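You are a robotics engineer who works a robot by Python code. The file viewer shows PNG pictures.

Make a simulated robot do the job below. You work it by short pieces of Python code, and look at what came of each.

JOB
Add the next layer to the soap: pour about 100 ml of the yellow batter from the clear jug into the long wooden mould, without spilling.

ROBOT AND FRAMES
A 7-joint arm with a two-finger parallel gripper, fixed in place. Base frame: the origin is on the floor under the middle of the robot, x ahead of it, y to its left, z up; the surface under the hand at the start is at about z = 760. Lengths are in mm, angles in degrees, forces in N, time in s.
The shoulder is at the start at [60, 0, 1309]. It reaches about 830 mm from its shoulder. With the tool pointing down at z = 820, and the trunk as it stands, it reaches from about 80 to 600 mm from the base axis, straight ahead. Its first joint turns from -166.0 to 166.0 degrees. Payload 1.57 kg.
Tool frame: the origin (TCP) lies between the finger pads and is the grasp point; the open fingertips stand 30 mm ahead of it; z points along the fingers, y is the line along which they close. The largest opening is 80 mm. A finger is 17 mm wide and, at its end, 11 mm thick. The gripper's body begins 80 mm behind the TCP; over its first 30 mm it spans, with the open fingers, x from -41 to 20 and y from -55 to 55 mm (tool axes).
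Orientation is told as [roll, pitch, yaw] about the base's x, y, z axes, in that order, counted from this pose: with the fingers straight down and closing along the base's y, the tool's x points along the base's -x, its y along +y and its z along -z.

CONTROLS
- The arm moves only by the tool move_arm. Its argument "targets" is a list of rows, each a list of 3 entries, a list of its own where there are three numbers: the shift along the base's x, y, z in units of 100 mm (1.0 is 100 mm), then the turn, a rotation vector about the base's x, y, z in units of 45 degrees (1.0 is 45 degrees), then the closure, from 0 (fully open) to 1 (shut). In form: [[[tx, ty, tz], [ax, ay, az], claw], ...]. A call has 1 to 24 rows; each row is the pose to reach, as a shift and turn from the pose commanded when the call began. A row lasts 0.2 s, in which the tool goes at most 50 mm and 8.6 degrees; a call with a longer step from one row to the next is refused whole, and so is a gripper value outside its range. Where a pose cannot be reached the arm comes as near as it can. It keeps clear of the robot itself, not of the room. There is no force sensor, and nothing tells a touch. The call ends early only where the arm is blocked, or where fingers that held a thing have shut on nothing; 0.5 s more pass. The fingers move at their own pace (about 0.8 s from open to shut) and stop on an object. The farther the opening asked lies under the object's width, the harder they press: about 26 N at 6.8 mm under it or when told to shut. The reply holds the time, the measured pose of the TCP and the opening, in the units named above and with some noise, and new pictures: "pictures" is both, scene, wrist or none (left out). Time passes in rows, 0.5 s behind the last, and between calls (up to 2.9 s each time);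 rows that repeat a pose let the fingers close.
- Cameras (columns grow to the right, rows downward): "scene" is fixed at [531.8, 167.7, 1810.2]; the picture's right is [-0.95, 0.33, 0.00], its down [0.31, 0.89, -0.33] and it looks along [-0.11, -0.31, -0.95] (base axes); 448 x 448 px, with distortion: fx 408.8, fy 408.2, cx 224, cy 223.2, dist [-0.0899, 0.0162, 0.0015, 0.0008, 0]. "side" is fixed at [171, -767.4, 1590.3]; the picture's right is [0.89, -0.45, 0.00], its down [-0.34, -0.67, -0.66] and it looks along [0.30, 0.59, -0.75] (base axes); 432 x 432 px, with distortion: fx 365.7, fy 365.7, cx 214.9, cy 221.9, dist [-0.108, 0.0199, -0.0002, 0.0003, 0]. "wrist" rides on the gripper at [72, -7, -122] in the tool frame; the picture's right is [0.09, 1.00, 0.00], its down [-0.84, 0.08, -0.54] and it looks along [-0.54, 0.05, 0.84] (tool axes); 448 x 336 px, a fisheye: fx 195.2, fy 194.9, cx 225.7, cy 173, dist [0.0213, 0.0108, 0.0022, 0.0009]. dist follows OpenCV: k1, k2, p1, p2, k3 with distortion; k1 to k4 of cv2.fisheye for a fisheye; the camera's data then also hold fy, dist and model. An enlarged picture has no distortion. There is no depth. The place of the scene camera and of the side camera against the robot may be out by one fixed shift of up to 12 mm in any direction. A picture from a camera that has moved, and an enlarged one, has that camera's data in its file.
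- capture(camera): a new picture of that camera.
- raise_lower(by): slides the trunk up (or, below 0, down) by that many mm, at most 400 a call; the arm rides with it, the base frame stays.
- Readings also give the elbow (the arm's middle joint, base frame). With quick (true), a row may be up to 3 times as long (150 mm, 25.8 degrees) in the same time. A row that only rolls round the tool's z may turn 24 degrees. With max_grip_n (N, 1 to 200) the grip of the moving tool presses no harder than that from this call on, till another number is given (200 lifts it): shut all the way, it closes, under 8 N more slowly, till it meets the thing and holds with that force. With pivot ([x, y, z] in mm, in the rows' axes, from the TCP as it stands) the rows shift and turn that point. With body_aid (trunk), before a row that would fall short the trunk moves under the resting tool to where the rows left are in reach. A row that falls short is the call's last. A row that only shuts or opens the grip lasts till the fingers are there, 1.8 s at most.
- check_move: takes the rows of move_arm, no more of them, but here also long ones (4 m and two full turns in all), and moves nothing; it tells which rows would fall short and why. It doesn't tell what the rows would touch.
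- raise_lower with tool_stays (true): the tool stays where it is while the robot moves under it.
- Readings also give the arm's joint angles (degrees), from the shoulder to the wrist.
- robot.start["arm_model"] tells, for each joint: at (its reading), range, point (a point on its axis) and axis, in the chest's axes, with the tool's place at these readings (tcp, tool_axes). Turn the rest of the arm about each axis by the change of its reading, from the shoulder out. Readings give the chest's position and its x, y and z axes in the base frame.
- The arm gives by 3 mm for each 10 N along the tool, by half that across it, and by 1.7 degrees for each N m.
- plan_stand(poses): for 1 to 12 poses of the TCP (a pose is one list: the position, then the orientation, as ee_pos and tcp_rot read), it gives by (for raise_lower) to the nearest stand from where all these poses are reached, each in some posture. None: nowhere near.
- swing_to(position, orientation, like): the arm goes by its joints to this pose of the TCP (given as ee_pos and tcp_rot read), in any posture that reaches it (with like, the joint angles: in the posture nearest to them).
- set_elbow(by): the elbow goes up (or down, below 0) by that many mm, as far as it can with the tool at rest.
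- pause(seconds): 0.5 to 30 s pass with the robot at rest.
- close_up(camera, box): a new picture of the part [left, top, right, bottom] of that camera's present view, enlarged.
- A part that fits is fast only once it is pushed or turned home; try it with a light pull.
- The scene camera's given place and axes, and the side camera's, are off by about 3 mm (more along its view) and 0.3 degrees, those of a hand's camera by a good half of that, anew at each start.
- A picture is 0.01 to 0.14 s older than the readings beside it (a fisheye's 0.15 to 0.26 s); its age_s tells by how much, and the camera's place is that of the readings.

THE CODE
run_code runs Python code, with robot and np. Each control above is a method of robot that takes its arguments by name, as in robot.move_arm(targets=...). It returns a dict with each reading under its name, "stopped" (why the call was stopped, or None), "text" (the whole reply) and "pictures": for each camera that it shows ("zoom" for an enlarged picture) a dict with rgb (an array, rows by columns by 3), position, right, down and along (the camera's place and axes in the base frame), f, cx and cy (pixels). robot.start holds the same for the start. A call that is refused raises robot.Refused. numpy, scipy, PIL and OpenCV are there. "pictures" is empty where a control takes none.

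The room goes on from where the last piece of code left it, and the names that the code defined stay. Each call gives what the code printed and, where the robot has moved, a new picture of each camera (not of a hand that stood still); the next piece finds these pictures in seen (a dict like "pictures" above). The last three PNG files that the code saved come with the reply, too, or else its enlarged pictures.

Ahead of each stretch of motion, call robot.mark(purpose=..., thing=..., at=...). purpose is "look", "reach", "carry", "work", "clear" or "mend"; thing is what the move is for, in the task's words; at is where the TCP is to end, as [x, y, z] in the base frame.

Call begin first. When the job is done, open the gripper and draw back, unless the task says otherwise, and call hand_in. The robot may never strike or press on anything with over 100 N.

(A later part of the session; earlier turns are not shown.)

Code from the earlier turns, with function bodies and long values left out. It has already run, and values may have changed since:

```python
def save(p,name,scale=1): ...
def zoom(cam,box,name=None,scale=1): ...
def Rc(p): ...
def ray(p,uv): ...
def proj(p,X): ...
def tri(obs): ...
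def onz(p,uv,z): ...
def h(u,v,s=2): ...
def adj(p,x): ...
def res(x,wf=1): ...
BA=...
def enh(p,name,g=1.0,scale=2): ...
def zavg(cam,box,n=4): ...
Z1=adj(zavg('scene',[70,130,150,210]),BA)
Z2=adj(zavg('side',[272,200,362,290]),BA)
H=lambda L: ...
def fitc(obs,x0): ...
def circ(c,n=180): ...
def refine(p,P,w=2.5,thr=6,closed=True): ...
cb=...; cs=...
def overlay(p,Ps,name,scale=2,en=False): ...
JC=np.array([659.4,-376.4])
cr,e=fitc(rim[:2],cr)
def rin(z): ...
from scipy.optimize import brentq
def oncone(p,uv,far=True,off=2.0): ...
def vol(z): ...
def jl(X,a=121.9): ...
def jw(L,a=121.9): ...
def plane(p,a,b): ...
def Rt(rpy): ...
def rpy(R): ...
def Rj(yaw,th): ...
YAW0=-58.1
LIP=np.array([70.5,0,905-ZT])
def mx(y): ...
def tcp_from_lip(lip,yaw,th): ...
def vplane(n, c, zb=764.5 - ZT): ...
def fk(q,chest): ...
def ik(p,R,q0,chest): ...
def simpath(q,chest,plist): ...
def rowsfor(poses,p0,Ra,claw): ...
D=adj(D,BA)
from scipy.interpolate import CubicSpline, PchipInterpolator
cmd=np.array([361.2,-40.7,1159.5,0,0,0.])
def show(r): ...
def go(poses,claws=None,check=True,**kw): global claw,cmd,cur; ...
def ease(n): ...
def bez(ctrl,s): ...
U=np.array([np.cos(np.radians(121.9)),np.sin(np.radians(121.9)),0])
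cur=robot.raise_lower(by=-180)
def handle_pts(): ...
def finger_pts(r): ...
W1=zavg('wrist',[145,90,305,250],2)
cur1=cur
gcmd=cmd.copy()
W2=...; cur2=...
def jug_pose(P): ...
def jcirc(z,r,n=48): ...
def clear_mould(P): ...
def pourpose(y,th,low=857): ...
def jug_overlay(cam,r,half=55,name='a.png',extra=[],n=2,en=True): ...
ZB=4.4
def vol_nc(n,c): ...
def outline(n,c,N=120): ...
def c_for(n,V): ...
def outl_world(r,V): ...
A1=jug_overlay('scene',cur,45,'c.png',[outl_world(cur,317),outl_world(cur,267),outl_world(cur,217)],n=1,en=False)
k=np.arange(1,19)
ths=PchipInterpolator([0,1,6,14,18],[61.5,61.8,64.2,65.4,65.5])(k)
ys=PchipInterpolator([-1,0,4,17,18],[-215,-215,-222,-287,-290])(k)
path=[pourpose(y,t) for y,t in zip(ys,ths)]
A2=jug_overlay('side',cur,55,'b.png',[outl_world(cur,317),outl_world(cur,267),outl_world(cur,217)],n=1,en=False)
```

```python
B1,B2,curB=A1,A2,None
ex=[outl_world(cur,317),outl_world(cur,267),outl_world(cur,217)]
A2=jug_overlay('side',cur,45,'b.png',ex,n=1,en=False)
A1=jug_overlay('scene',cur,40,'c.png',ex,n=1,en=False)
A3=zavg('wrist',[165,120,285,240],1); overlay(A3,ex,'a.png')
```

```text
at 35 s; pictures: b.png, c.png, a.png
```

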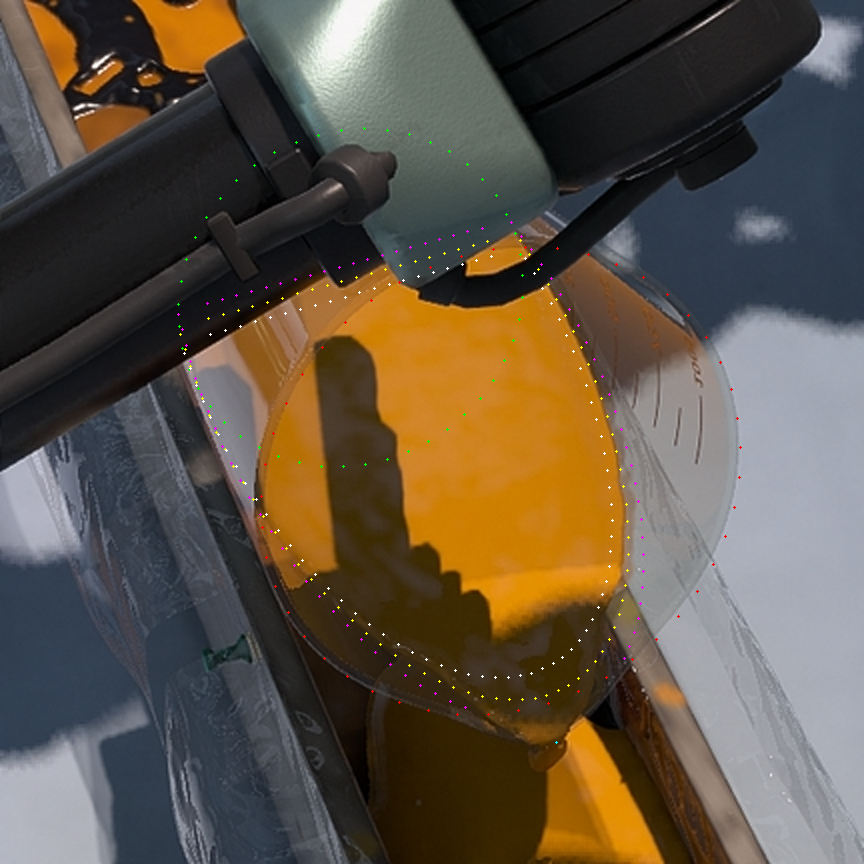

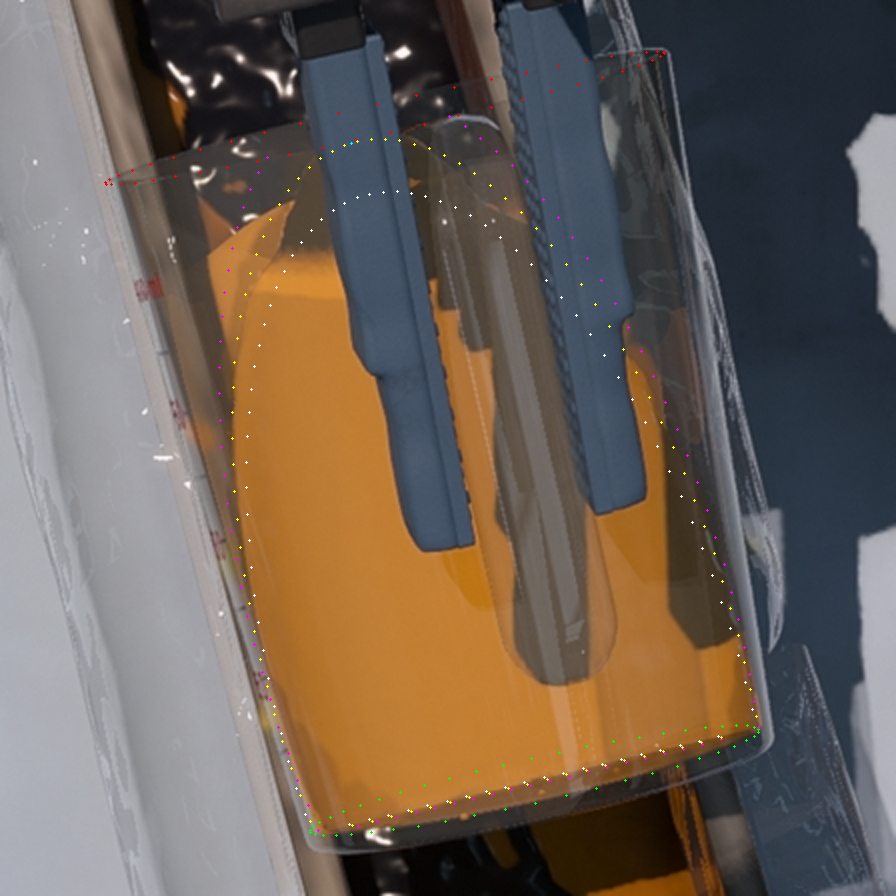

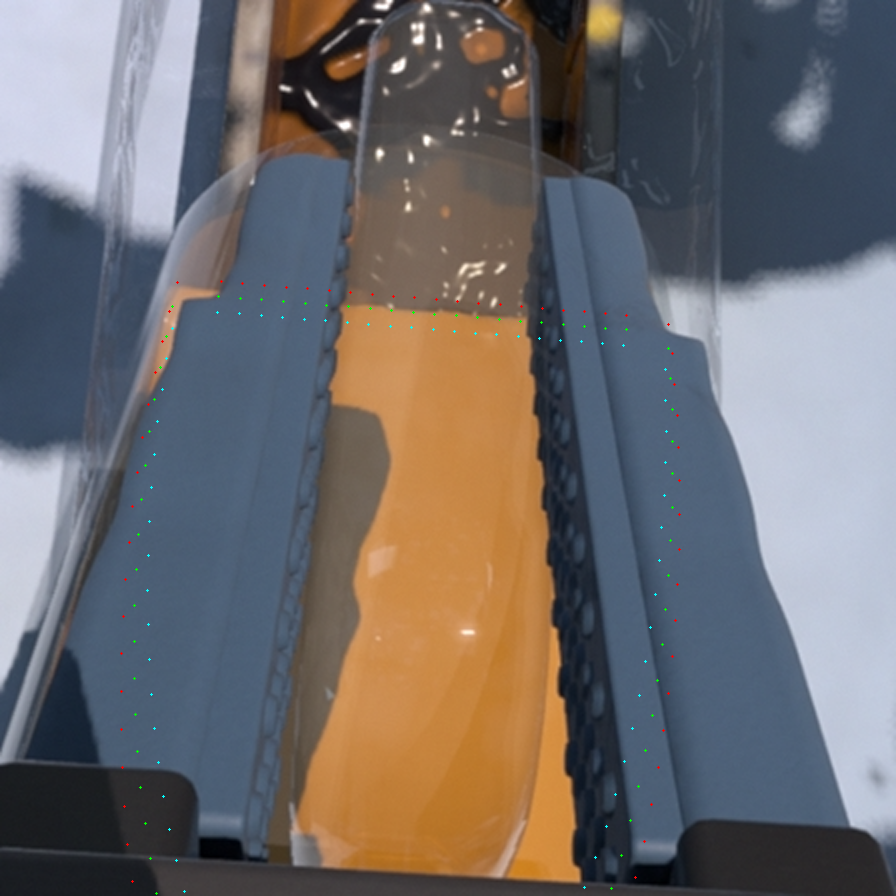

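```python
C1,C2,C3,curC=A1,A2,A3,cur
robot.mark(purpose='work',thing='pour yellow batter from the clear jug along the wooden mould',at=[float(a) for a in pourpose(-355,68.5)[:3]])
k=np.arange(1,19)
ths=PchipInterpolator([0,1,7,15,18],[65.5,65.7,67.3,68.4,68.5])(k)
ys=PchipInterpolator([-1,0,3,17,18],[-290,-290,-298,-353,-355])(k)
path=[pourpose(y,t) for y,t in zip(ys,ths)]
print(min(clear_mould(P)[0] for P in path))
go(path)
ex=[outl_world(cur,267),outl_world(cur,217),outl_world(cur,167)]
A3=zavg('wrist',[165,120,285,240],1); overlay(A3,ex,'a.png')
A2=jug_overlay('side',cur,55,'b.png',ex,n=1,en=False)
A1=jug_overlay('scene',cur,40,'c.png',ex,n=1,en=False)
```

```text
18.683537404458377
{'clock': 39.5, 'ee_pos': [376.7, -243.9, 1025.7], 'tcp_rot': [-0.1, 50.1, -95.0], 'grip_width': 21.6, 'joint angles': [89.3, 83.8, -73.9, 74.1, 131.5, -108.4, 92.8], 'elbow': [91.7, -296.7, 1104.2], 'chest position': [-0.7, -0.2, 1127.6], 'stopped': None}
at 41 s; pictures: scene, wrist, side, a.png, b.png, c.png
```

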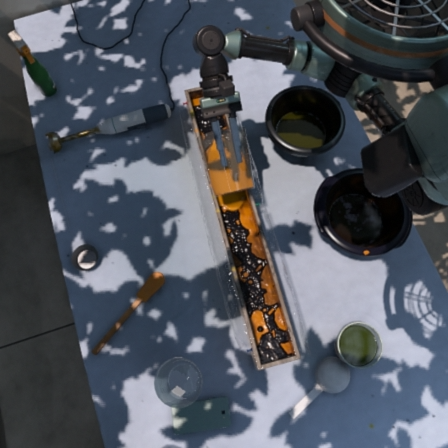

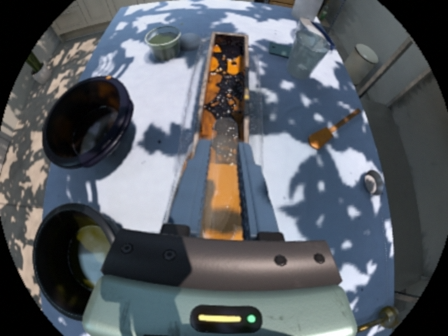

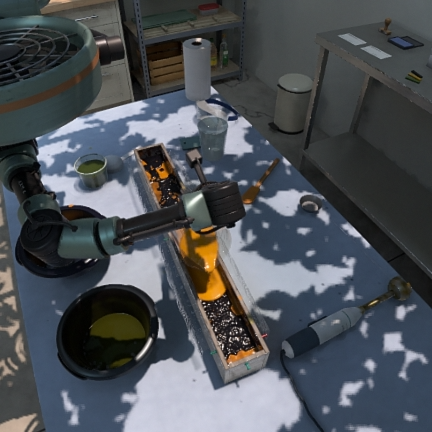

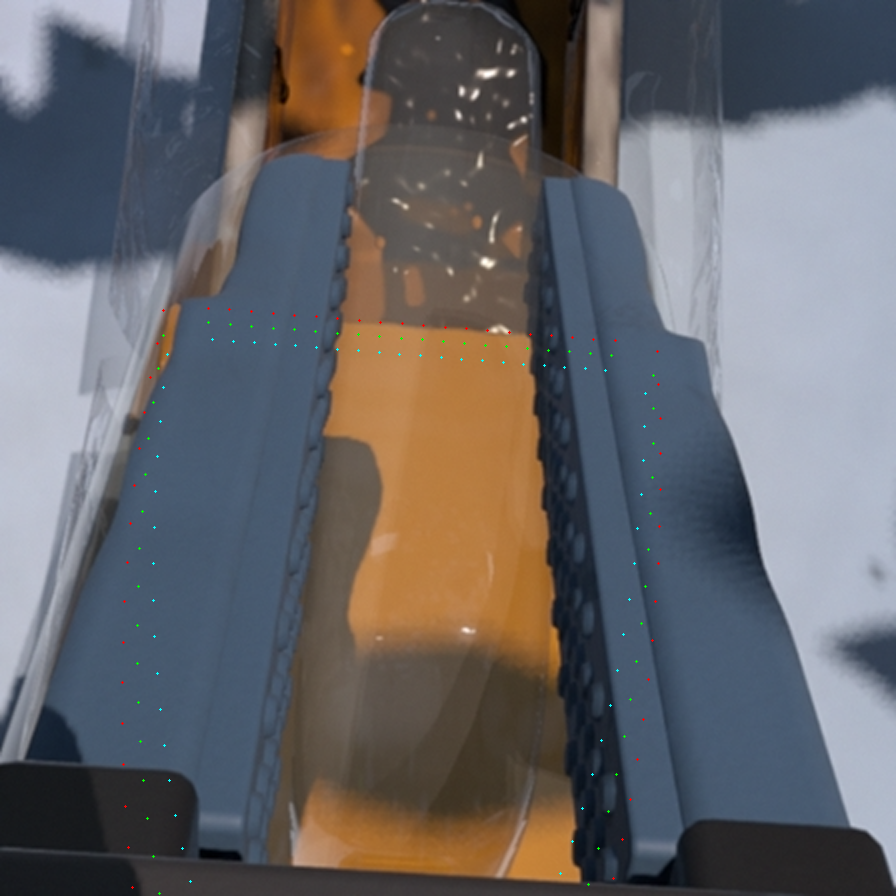

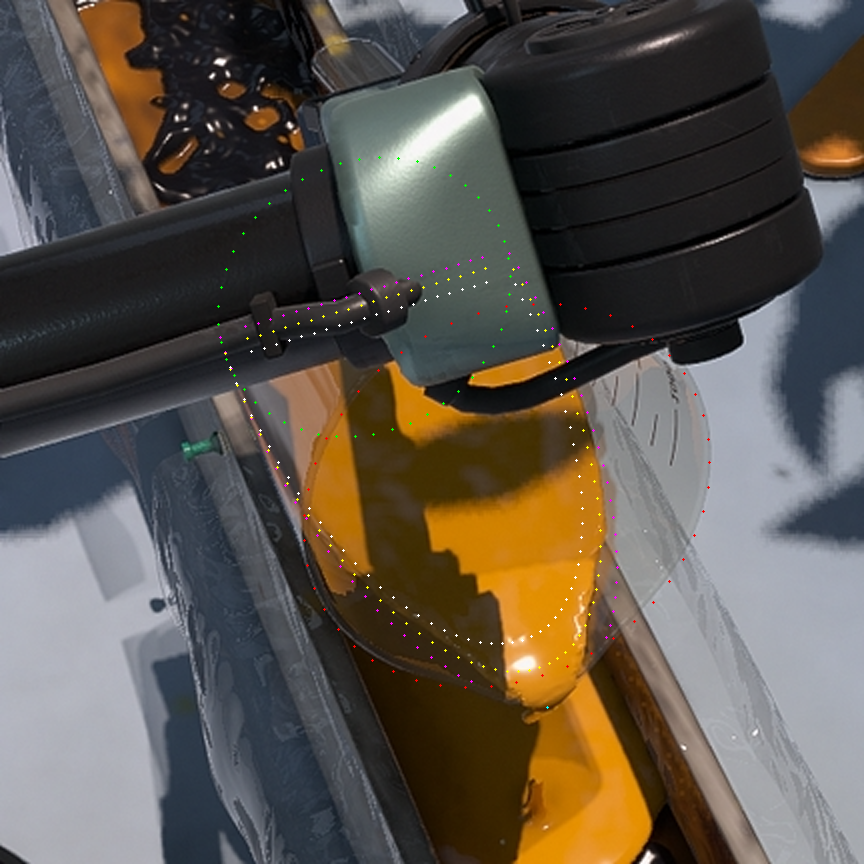

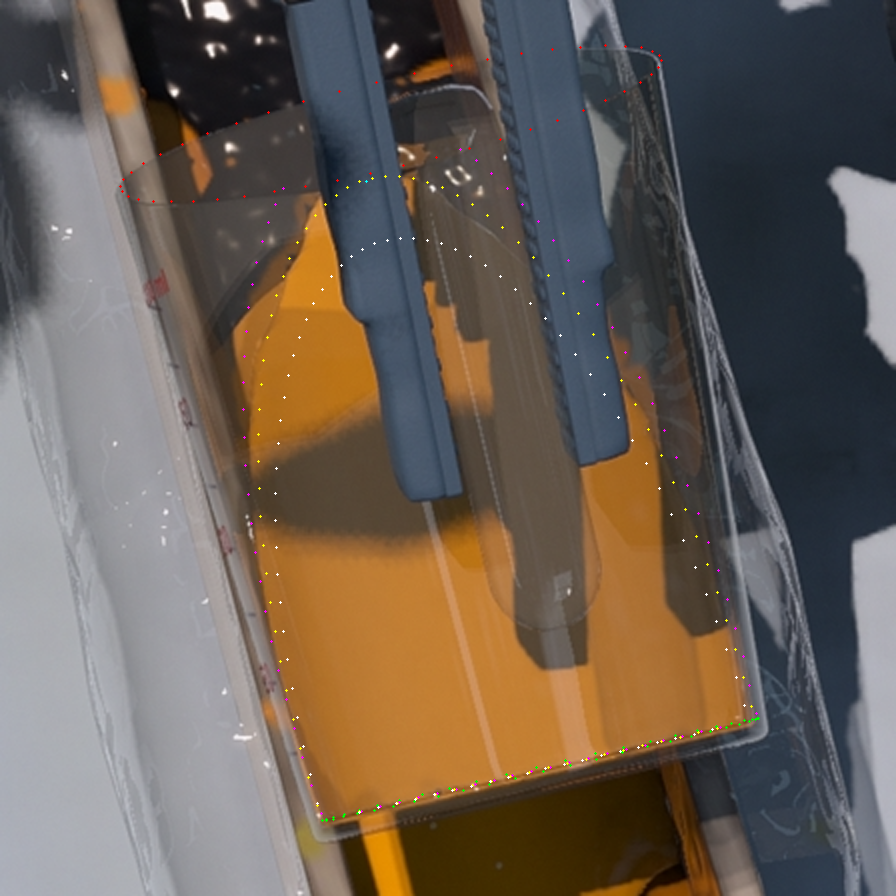

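```python
D1,D2,D3,curD=A1,A2,A3,cur
A3=zavg('wrist',[165,120,285,240],1)
A2=jug_overlay('side',cur,40,'b.png',ex,n=1,en=False)
A1=jug_overlay('scene',cur,38,'c.png',ex,n=1,en=False)
# mean wrist-camera pose in the jug frame
L=[]
for p,r in ((W1,cur1),(W2,cur2),(C3,curC),(D3,curD),(A3,cur)):
    o,R=jug_pose(np.r_[r['ee_pos'],r['tcp_rot']]); L.append(np.vstack([(p['position']-o)@R,Rc(p)@R]))
print(np.array(L)[:,0]); WJ=np.mean(L,0)
def wj(p): return dict(p,position=WJ[0],right=WJ[1],down=WJ[2],along=WJ[3])
def chord(p,lo,hi):
    im=p['rgb'].astype(float); out=[]
    for u in range(196,245,3):
        col=(im[:,u-1:u+2,0]-im[:,u-1:u+2,2]).mean(1); g=np.diff(col)[lo:hi]; i=g.argmax(); w=np.clip(g[i-2:i+3],0,None)
        v=lo+0.5+np.arange(i-2,i+3)@w/w.sum(); out.append(onz(wj(p),(u,v),ZB)[0])
    return np.median(out)
def Vchord(x,th):
    n=np.array([-np.sin(np.radians(th)),0,np.cos(np.radians(th))]); return vol_nc(n,n@[x,0,ZB])
x=onz(wj(W1),h(440,341),ZB)[0]; print('50 deg',x,Vchord(x,50))
for p,th in ((C3,65.5),(D3,68.5),(A3,68.5)):
    x=chord(p,145,185); print(th,x,Vchord(x,th))
save(A2,'a.png',2)
```

```text
[[-200.06   -6.43  184.16]
 [-200.64   -5.08  183.26]
 [-201.99   -6.17  183.37]
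 [-201.     -3.91  183.46]
 [-201.04   -3.82  183.36]]
50 deg -31.677754714711284 316.92468369844636
65.5 -6.469106693236341 267.4504637164995
68.5 -1.9560132476518959 259.8721954011209
68.5 -0.5649232134640556 243.31168264258264
at 46 s; pictures: b.png, c.png, a.png
```

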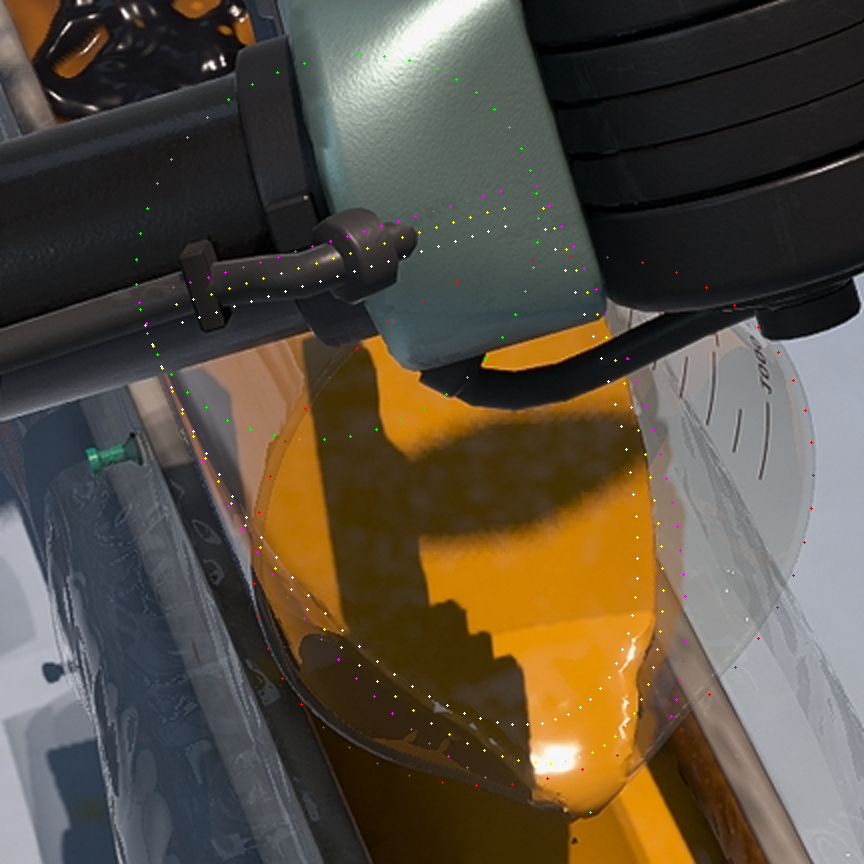

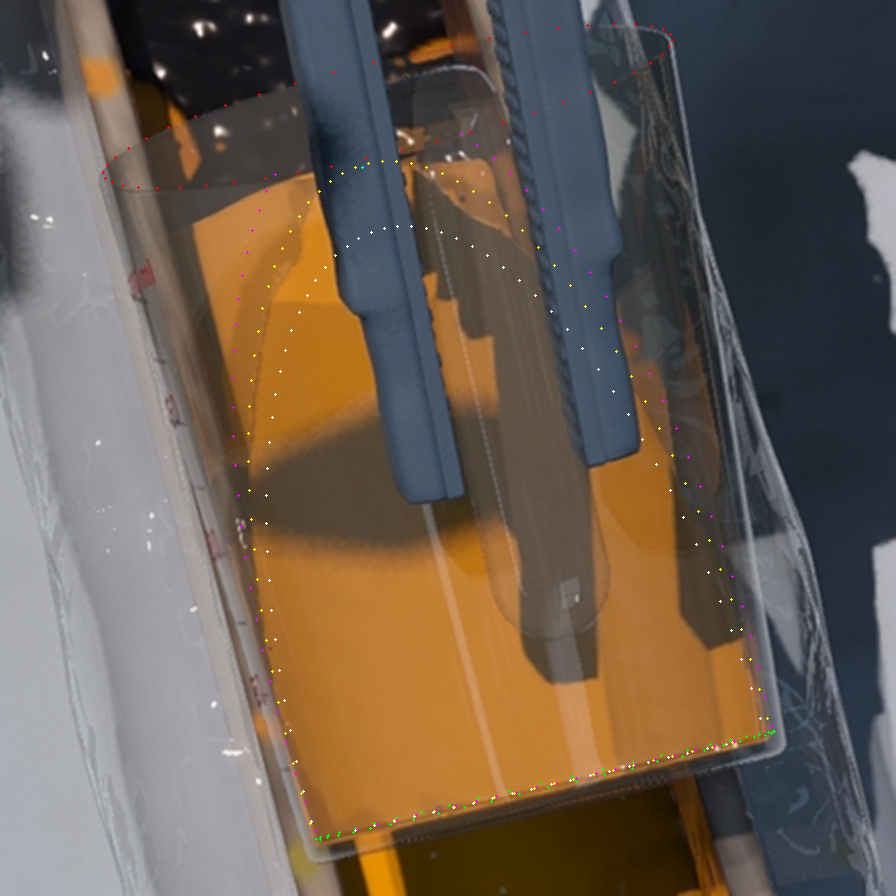

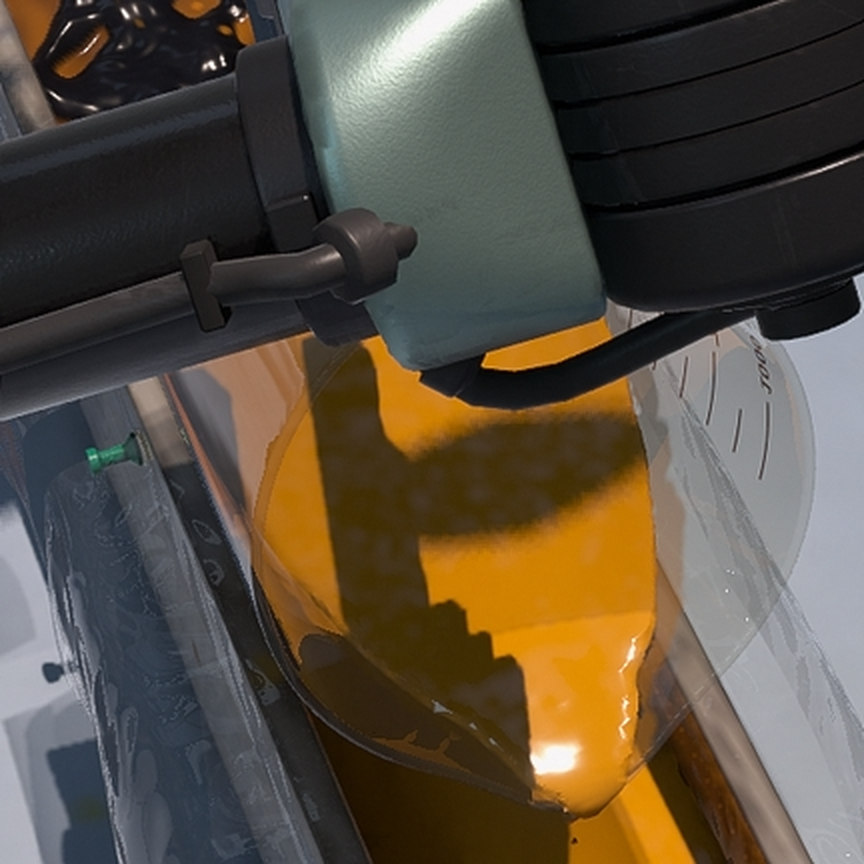

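```python
E1,E2,E3=A1,A2,A3
robot.mark(purpose='work',thing='end the pour: tilt the clear jug back over the wooden mould',at=[float(a) for a in pourpose(-345,48,860)[:3]])
s=ease(8)
path=[pourpose(-355+10*t,68.5-20.5*t,857+3*t) for t in s]
print(min(clear_mould(P)[0] for P in path))
go(path)
ex=[outl_world(cur,267),outl_world(cur,217),outl_world(cur,167)]
A2=jug_overlay('side',cur,45,'b.png',ex,n=1,en=False)
A1=jug_overlay('scene',cur,40,'c.png',ex,n=1,en=False)
A3=zavg('wrist',[165,120,285,240],1); overlay(A3,ex,'a.png')
```

```text
18.91983330393296
{'clock': 48.5, 'ee_pos': [381.9, -192.1, 1028.8], 'tcp_rot': [-0.2, 30.0, -95.1], 'grip_width': 21.6, 'joint angles': [91.4, 91.2, -74.7, 95.9, 122.7, -98.2, 106.2], 'elbow': [82.3, -301.4, 1145.6], 'chest position': [0.6, 0.8, 1129.7], 'stopped': None}
at 50 s; pictures: scene, wrist, side, b.png, c.png, a.png
```

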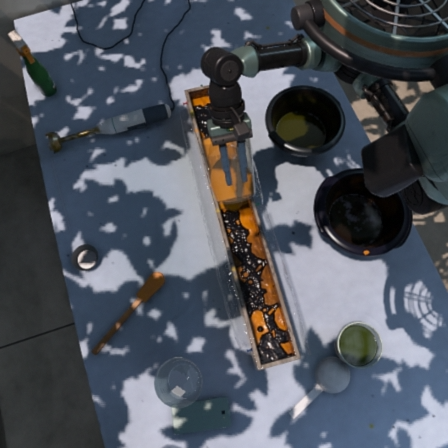

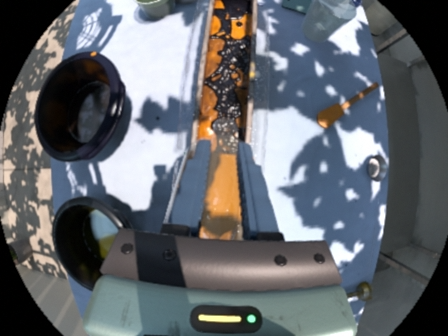

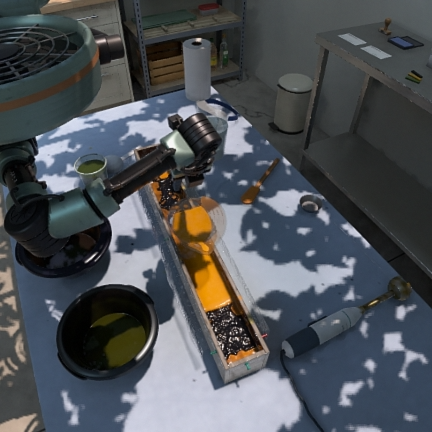

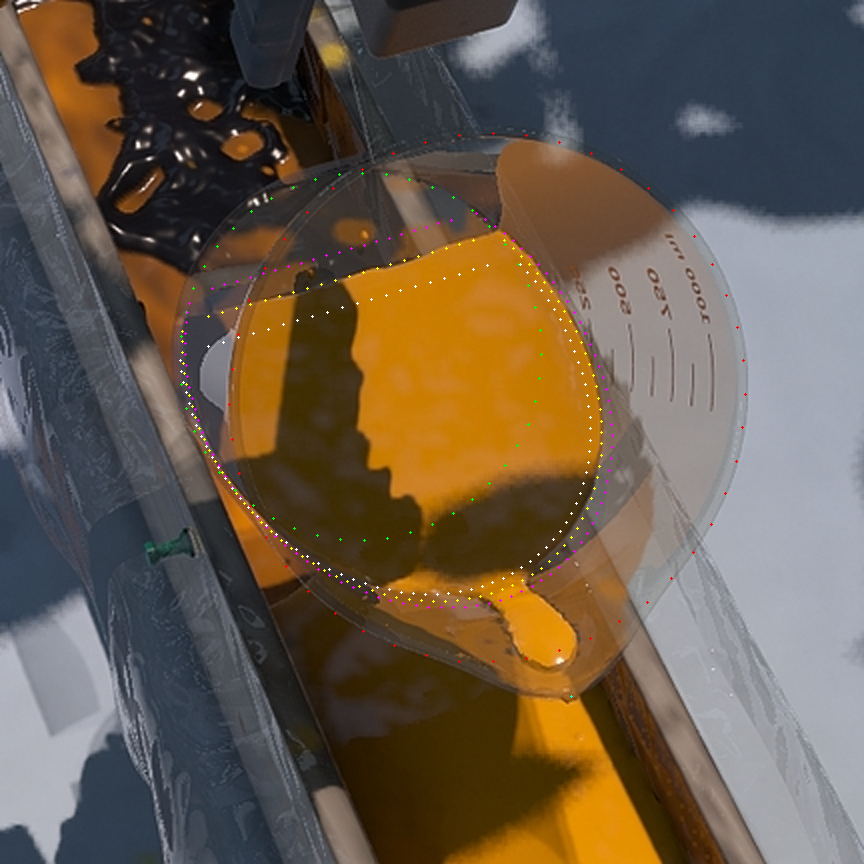

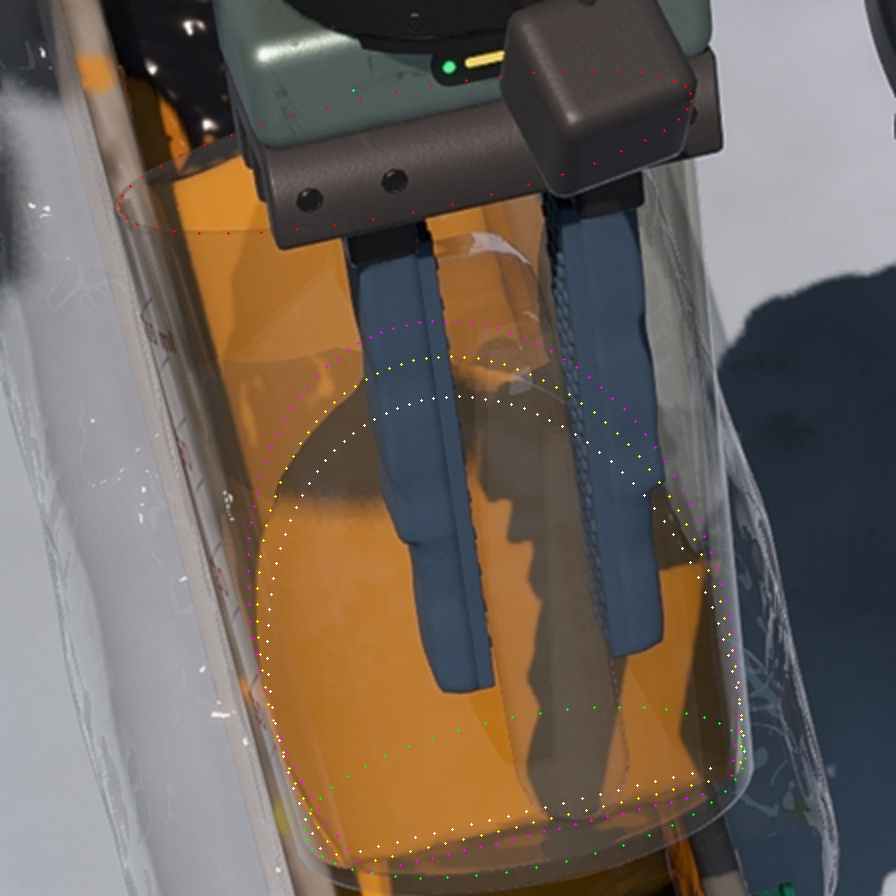

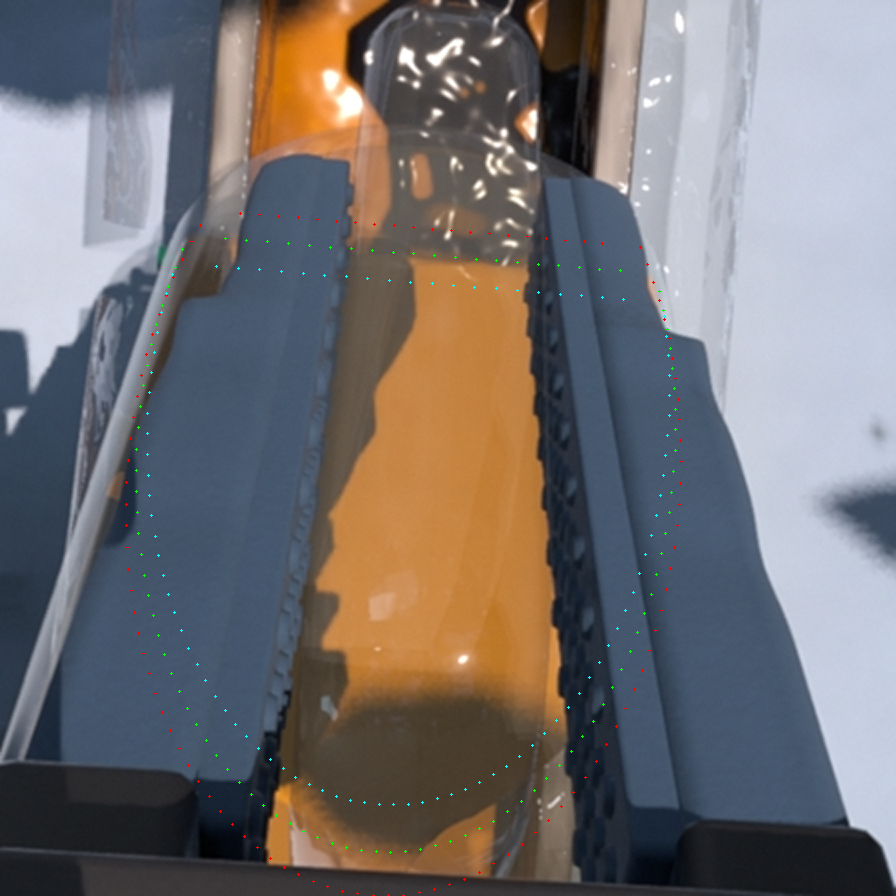

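```python
o,R=jug_pose(np.r_[cur['ee_pos'],cur['tcp_rot']]); c=proj(D,o+R@LIP)[0].astype(int)
zoom('side',[int(c[0]-20),int(c[1]-22),int(c[0]+20),int(c[1]+18)],'a.png',2)
A3=zavg('wrist',[165,120,285,240],1); x=chord(A3,118,140); print(x,Vchord(x,48))
A2=jug_overlay('side',cur,45,'b.png',ex,n=1,en=False)
above=gcmd+[0,0,14,0,0,0]
ctrl=[cmd,[405,-205,1015,0,-16,-95],[605,-292,1020,0,-18,-60],[gcmd[0],gcmd[1],935,0,-18,YAW0],above]
back=bez(ctrl,ease(22))
for P in back: print(np.round(P),np.round(clear_mould(P)))
print(robot.check_move(targets=rowsfor(back,cmd[:3],Rt(cmd[3:]),1.0))['text'])
```

```text
-20.932238911392375 211.67884183842665
[ 382. -194. 1028.    0.   29.  -95.] [ 20. 860.]
[ 385. -195. 1027.    0.   26.  -95.] [ 20. 861.]
[ 389. -197. 1026.    0.   21.  -94.] [ 19. 864.]
[ 397. -200. 1024.    0.   16.  -93.] [ 21. 868.]
[ 409. -206. 1022.    0.   10.  -92.] [ 25. 874.]
[ 426. -213. 1020.    0.    4.  -89.] [ 31. 881.]
[ 446. -223. 1017.    0.   -1.  -86.] [ 38. 888.]
[ 470. -233. 1012.    0.   -6.  -83.] [ 45. 893.]
[ 495. -244. 1006.    0.   -9.  -78.] [ 51. 896.]
[ 519. -255.  998.    0.  -12.  -74.] [ 60. 894.]
[ 542. -265.  988.    0.  -14.  -70.] [ 77. 889.]
[ 563. -274.  976.    0.  -16.  -67.] [ 96. 881.]
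[ 579. -282.  962.    0.  -17.  -64.] [114. 870.]
[ 591. -287.  947.    0.  -17.  -62.] [124. 856.]
[ 599. -291.  932.    0.  -18.  -60.] [130. 841.]
[ 605. -294.  916.    0.  -18.  -59.] [134. 826.]
[ 608. -295.  902.    0.  -18.  -59.] [136. 812.]
[ 609. -296.  889.    0.  -18.  -58.] [136. 799.]
[ 609. -296.  879.    0.  -18.  -58.] [137. 788.]
[ 610. -296.  871.    0.  -18.  -58.] [137. 781.]
[ 610. -296.  866.    0.  -18.  -58.] [137. 776.]
[ 610. -296.  864.    0.  -18.  -58.] [137. 774.]
every row is in reach
at 50 s; pictures: scene, wrist, side, a.png, b.png
```

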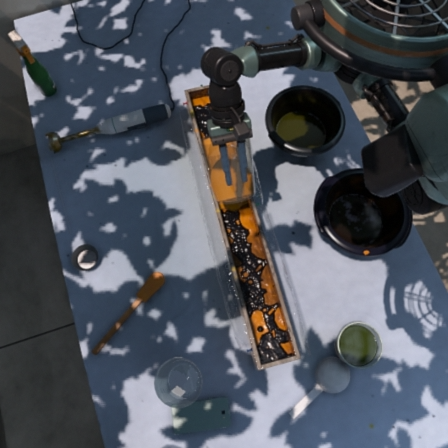

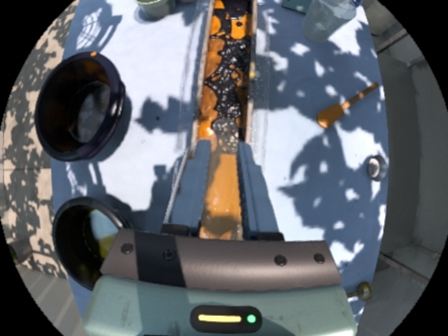

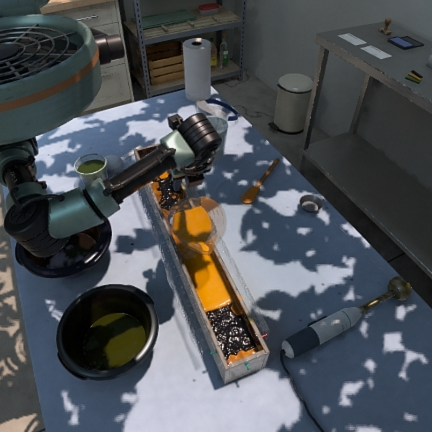

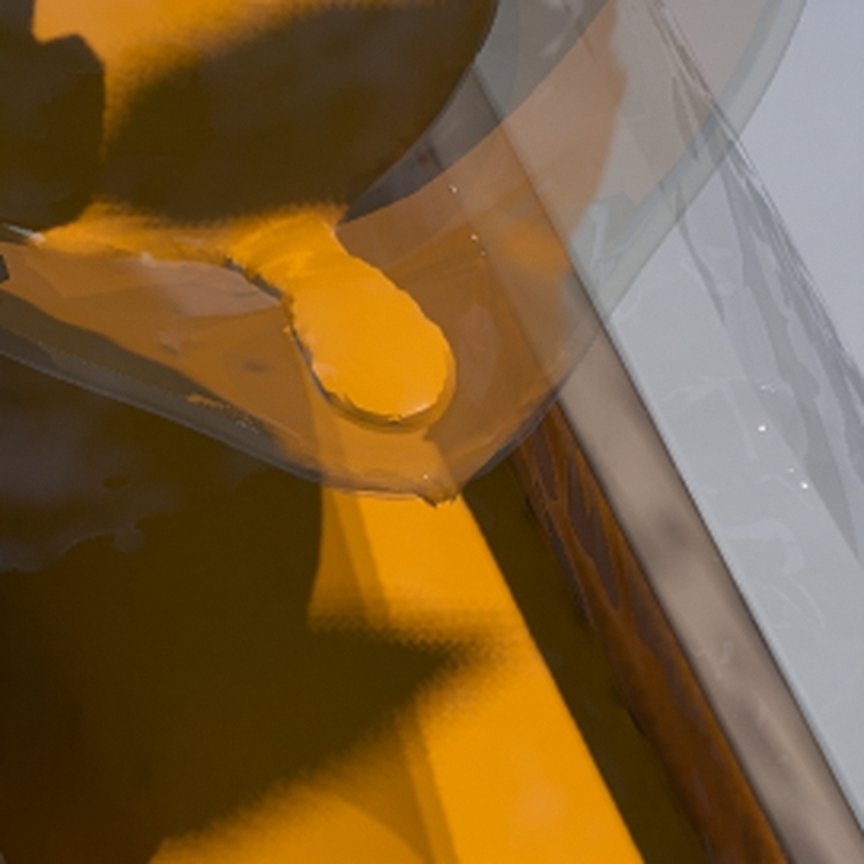

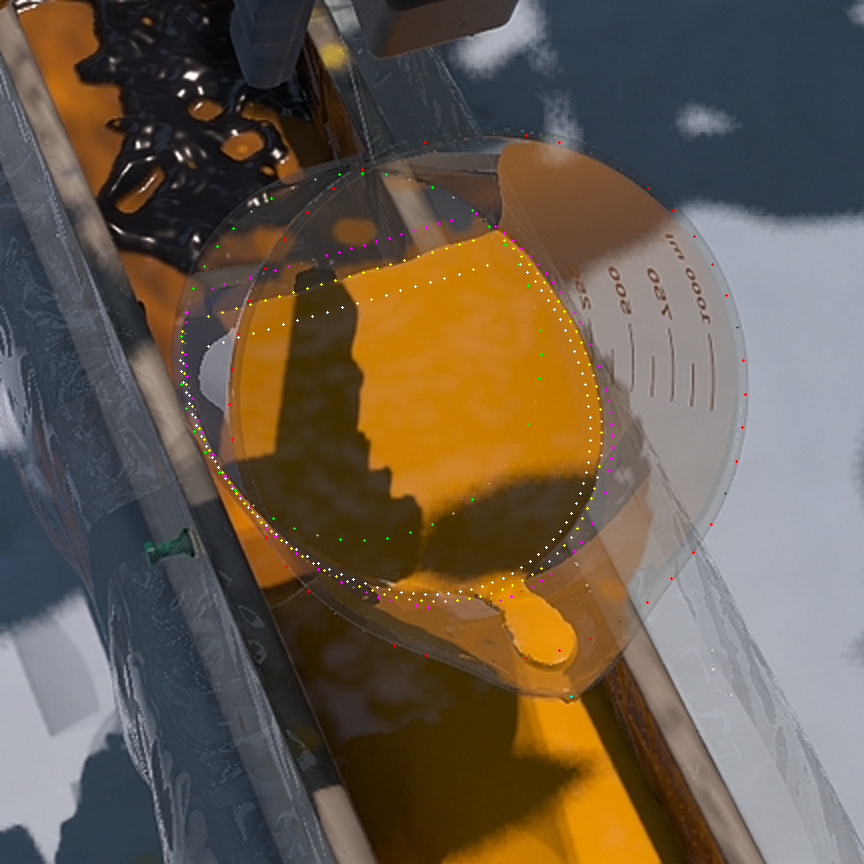

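```python
down=gcmd+[0,0,-0.7,0,0,0]
robot.mark(purpose='carry',thing='clear jug, back to its place on the table',at=[float(a) for a in down[:3]])
ctrl=[cmd,[405,-205,1015,0,-16,-95],[605,-292,1015,0,-18,-60],[gcmd[0],gcmd[1],915,0,-18,YAW0],down]
back=bez(ctrl,ease(24)); print(min(clear_mould(P)[0] for P in back), back[-4:,2])
go(back)
A2=adj(zavg('side',[272,200,362,290],3),BA); A1=adj(zavg('scene',[70,130,150,210],3),BA)
zl=brentq(lambda z:vol(z)-217.3,770,810); c217=[JC[0],JC[1],zl,rin(zl)]; print(zl)
overlay(A2,[circ(cs,60),circ(cb,60),circ(cr,60),circ(c217,60)],'a.png'); overlay(A1,[circ(cs,60),circ(cb,60),circ(cr,60),circ(c217,60)],'b.png')
```

```text
19.263484234298453 [860.93 854.55 850.64 849.3 ]
{'clock': 54.7, 'ee_pos': [608.8, -295.5, 849.5], 'tcp_rot': [0.0, -18.3, -58.2], 'grip_width': 21.6, 'joint angles': [50.1, 87.7, -99.8, 51.3, 78.0, -72.0, 63.1], 'elbow': [278.0, -212.2, 1108.8], 'chest position': [0.1, 0.3, 1125.1], 'stopped': None}
792.3866655125022
at 55 s; pictures: scene, wrist, side, a.png, b.png
```

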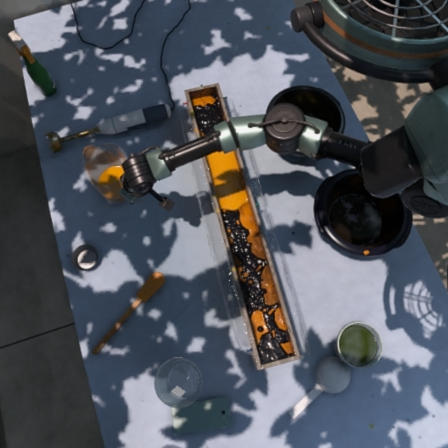

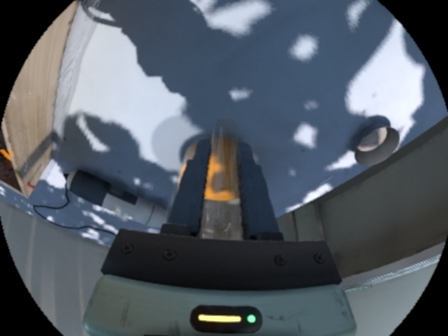

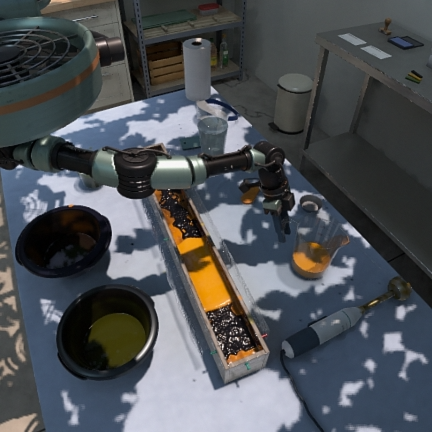

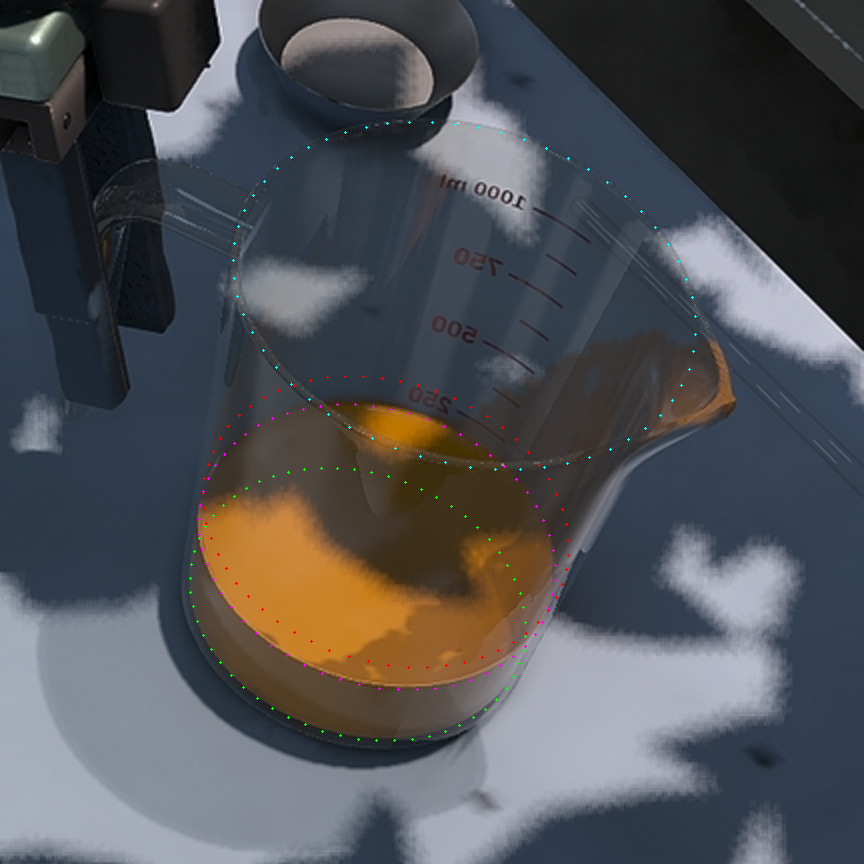

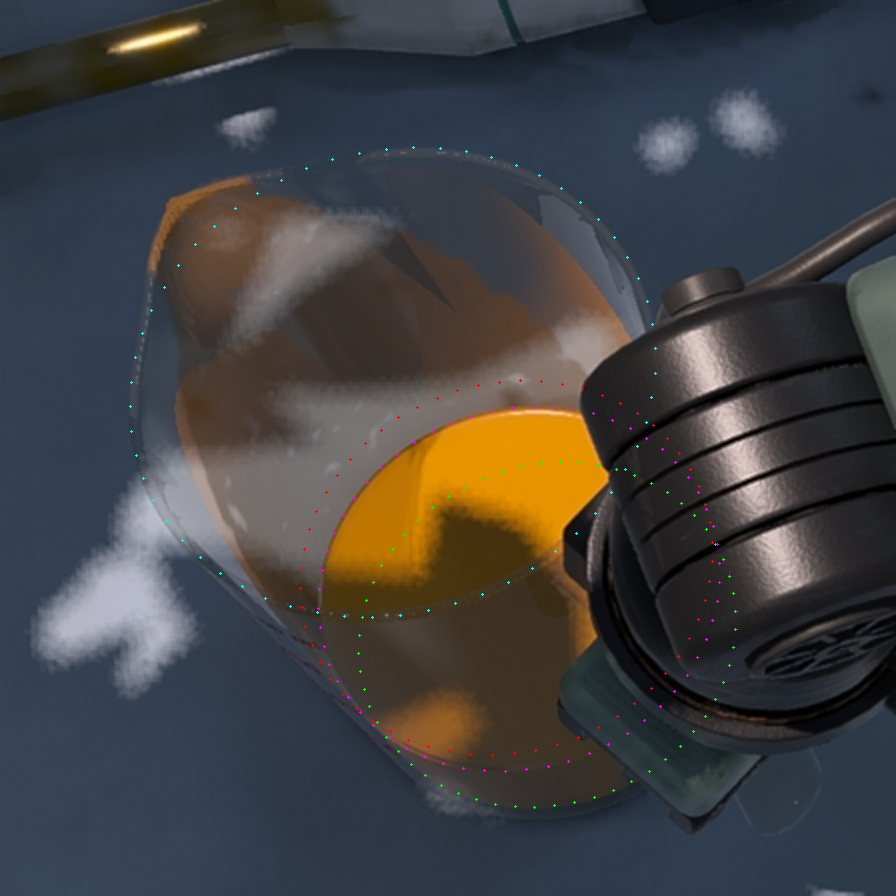

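```python
end=cmd+np.r_[75*U+[0,0,140],0,0,0]
robot.mark(purpose='clear',thing='clear jug',at=[float(a) for a in end[:3]])
path=[cmd.copy()]*3+list(bez([cmd,end],ease(8)))
go(path,[0.0]*len(path))
A2=adj(zavg('side',[272,200,362,290],3),BA); A1=adj(zavg('scene',[70,130,150,210],3),BA)
c=np.array(c217)
for it in range(3): c,e=fitc([(p,refine(p,circ(c))) for p in (A1,A2)],c)
c0=cs.copy()
for it in range(3): c0,e0=fitc([(p,refine(p,circ(c0))) for p in (Z1,Z2)],c0)
print(c0,c,e,'poured',vol(c0[2])-vol(c[2]))
overlay(A2,[circ(cs,60),circ(cb,60),circ(cr,60),circ(c,60)],'a.png')
zoom('side',[150,195,350,395],'b.png',2); zoom('scene',[75,65,295,285],'c.png',2)
```

```text
{'clock': 57.8, 'ee_pos': [569.8, -230.8, 988.5], 'tcp_rot': [-0.1, -18.3, -58.2], 'grip_width': 79.7, 'joint angles': [58.7, 102.3, -92.1, 76.5, 84.8, -86.4, 76.2], 'elbow': [238.9, -235.1, 1193.0], 'chest position': [0.7, -0.4, 1130.5], 'stopped': None}
[ 659.43 -376.46  805.1    51.01] [ 659.44 -375.71  792.69   50.09] 0.45190264412377756 poured 99.88593112465298
at 58 s; pictures: scene, wrist, side, a.png, b.png, c.png
```

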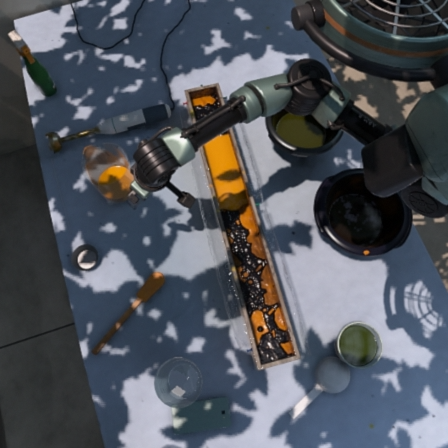

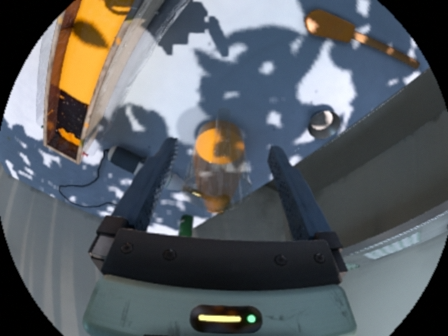

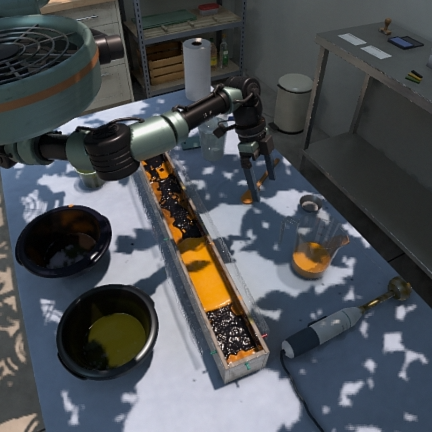

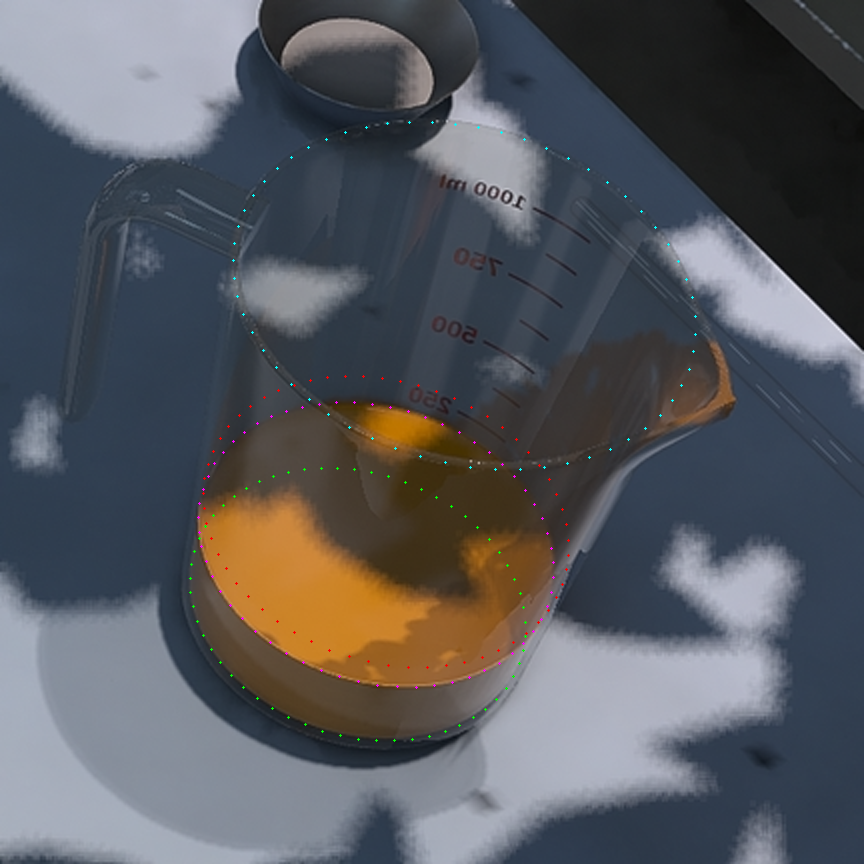

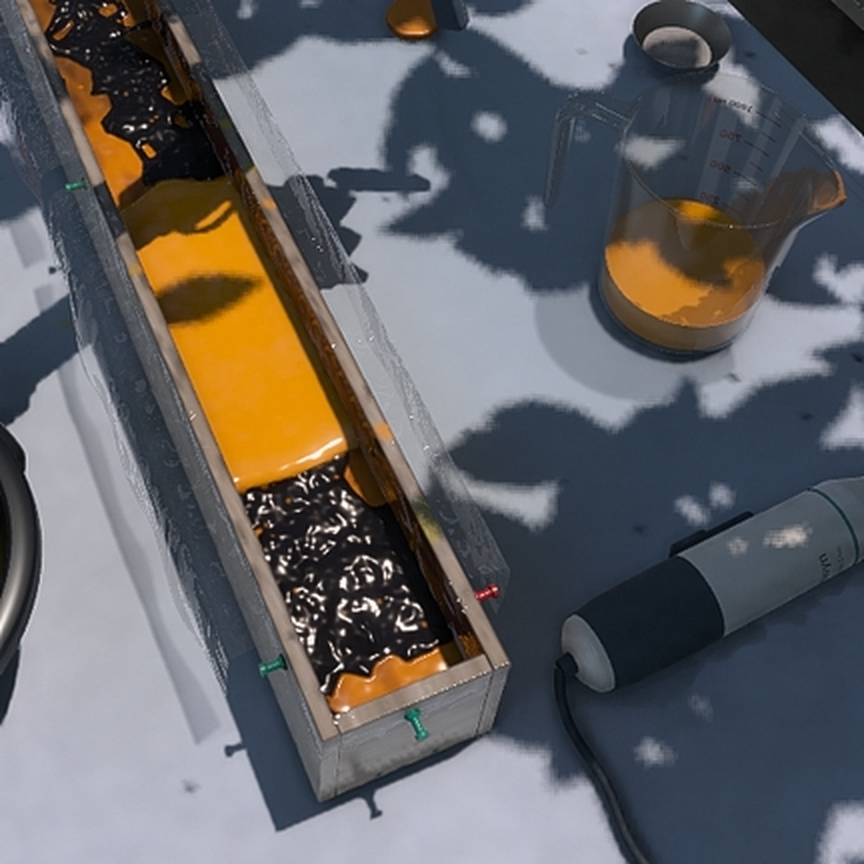

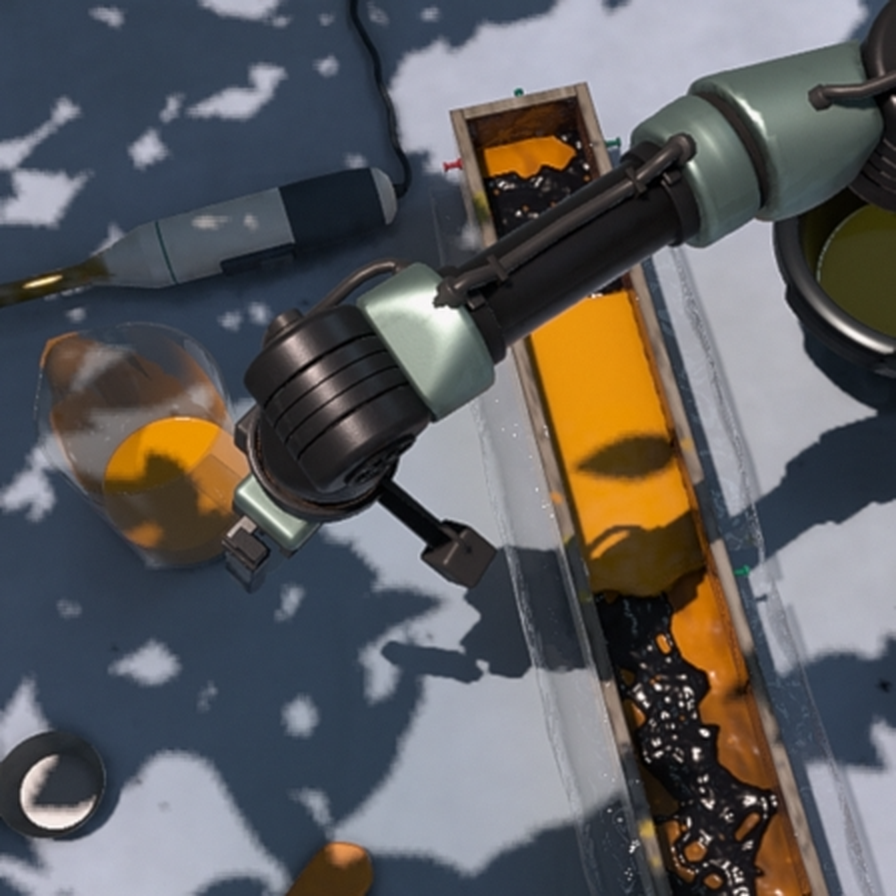

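Request:
hand_in()

```text
Handed in.
```

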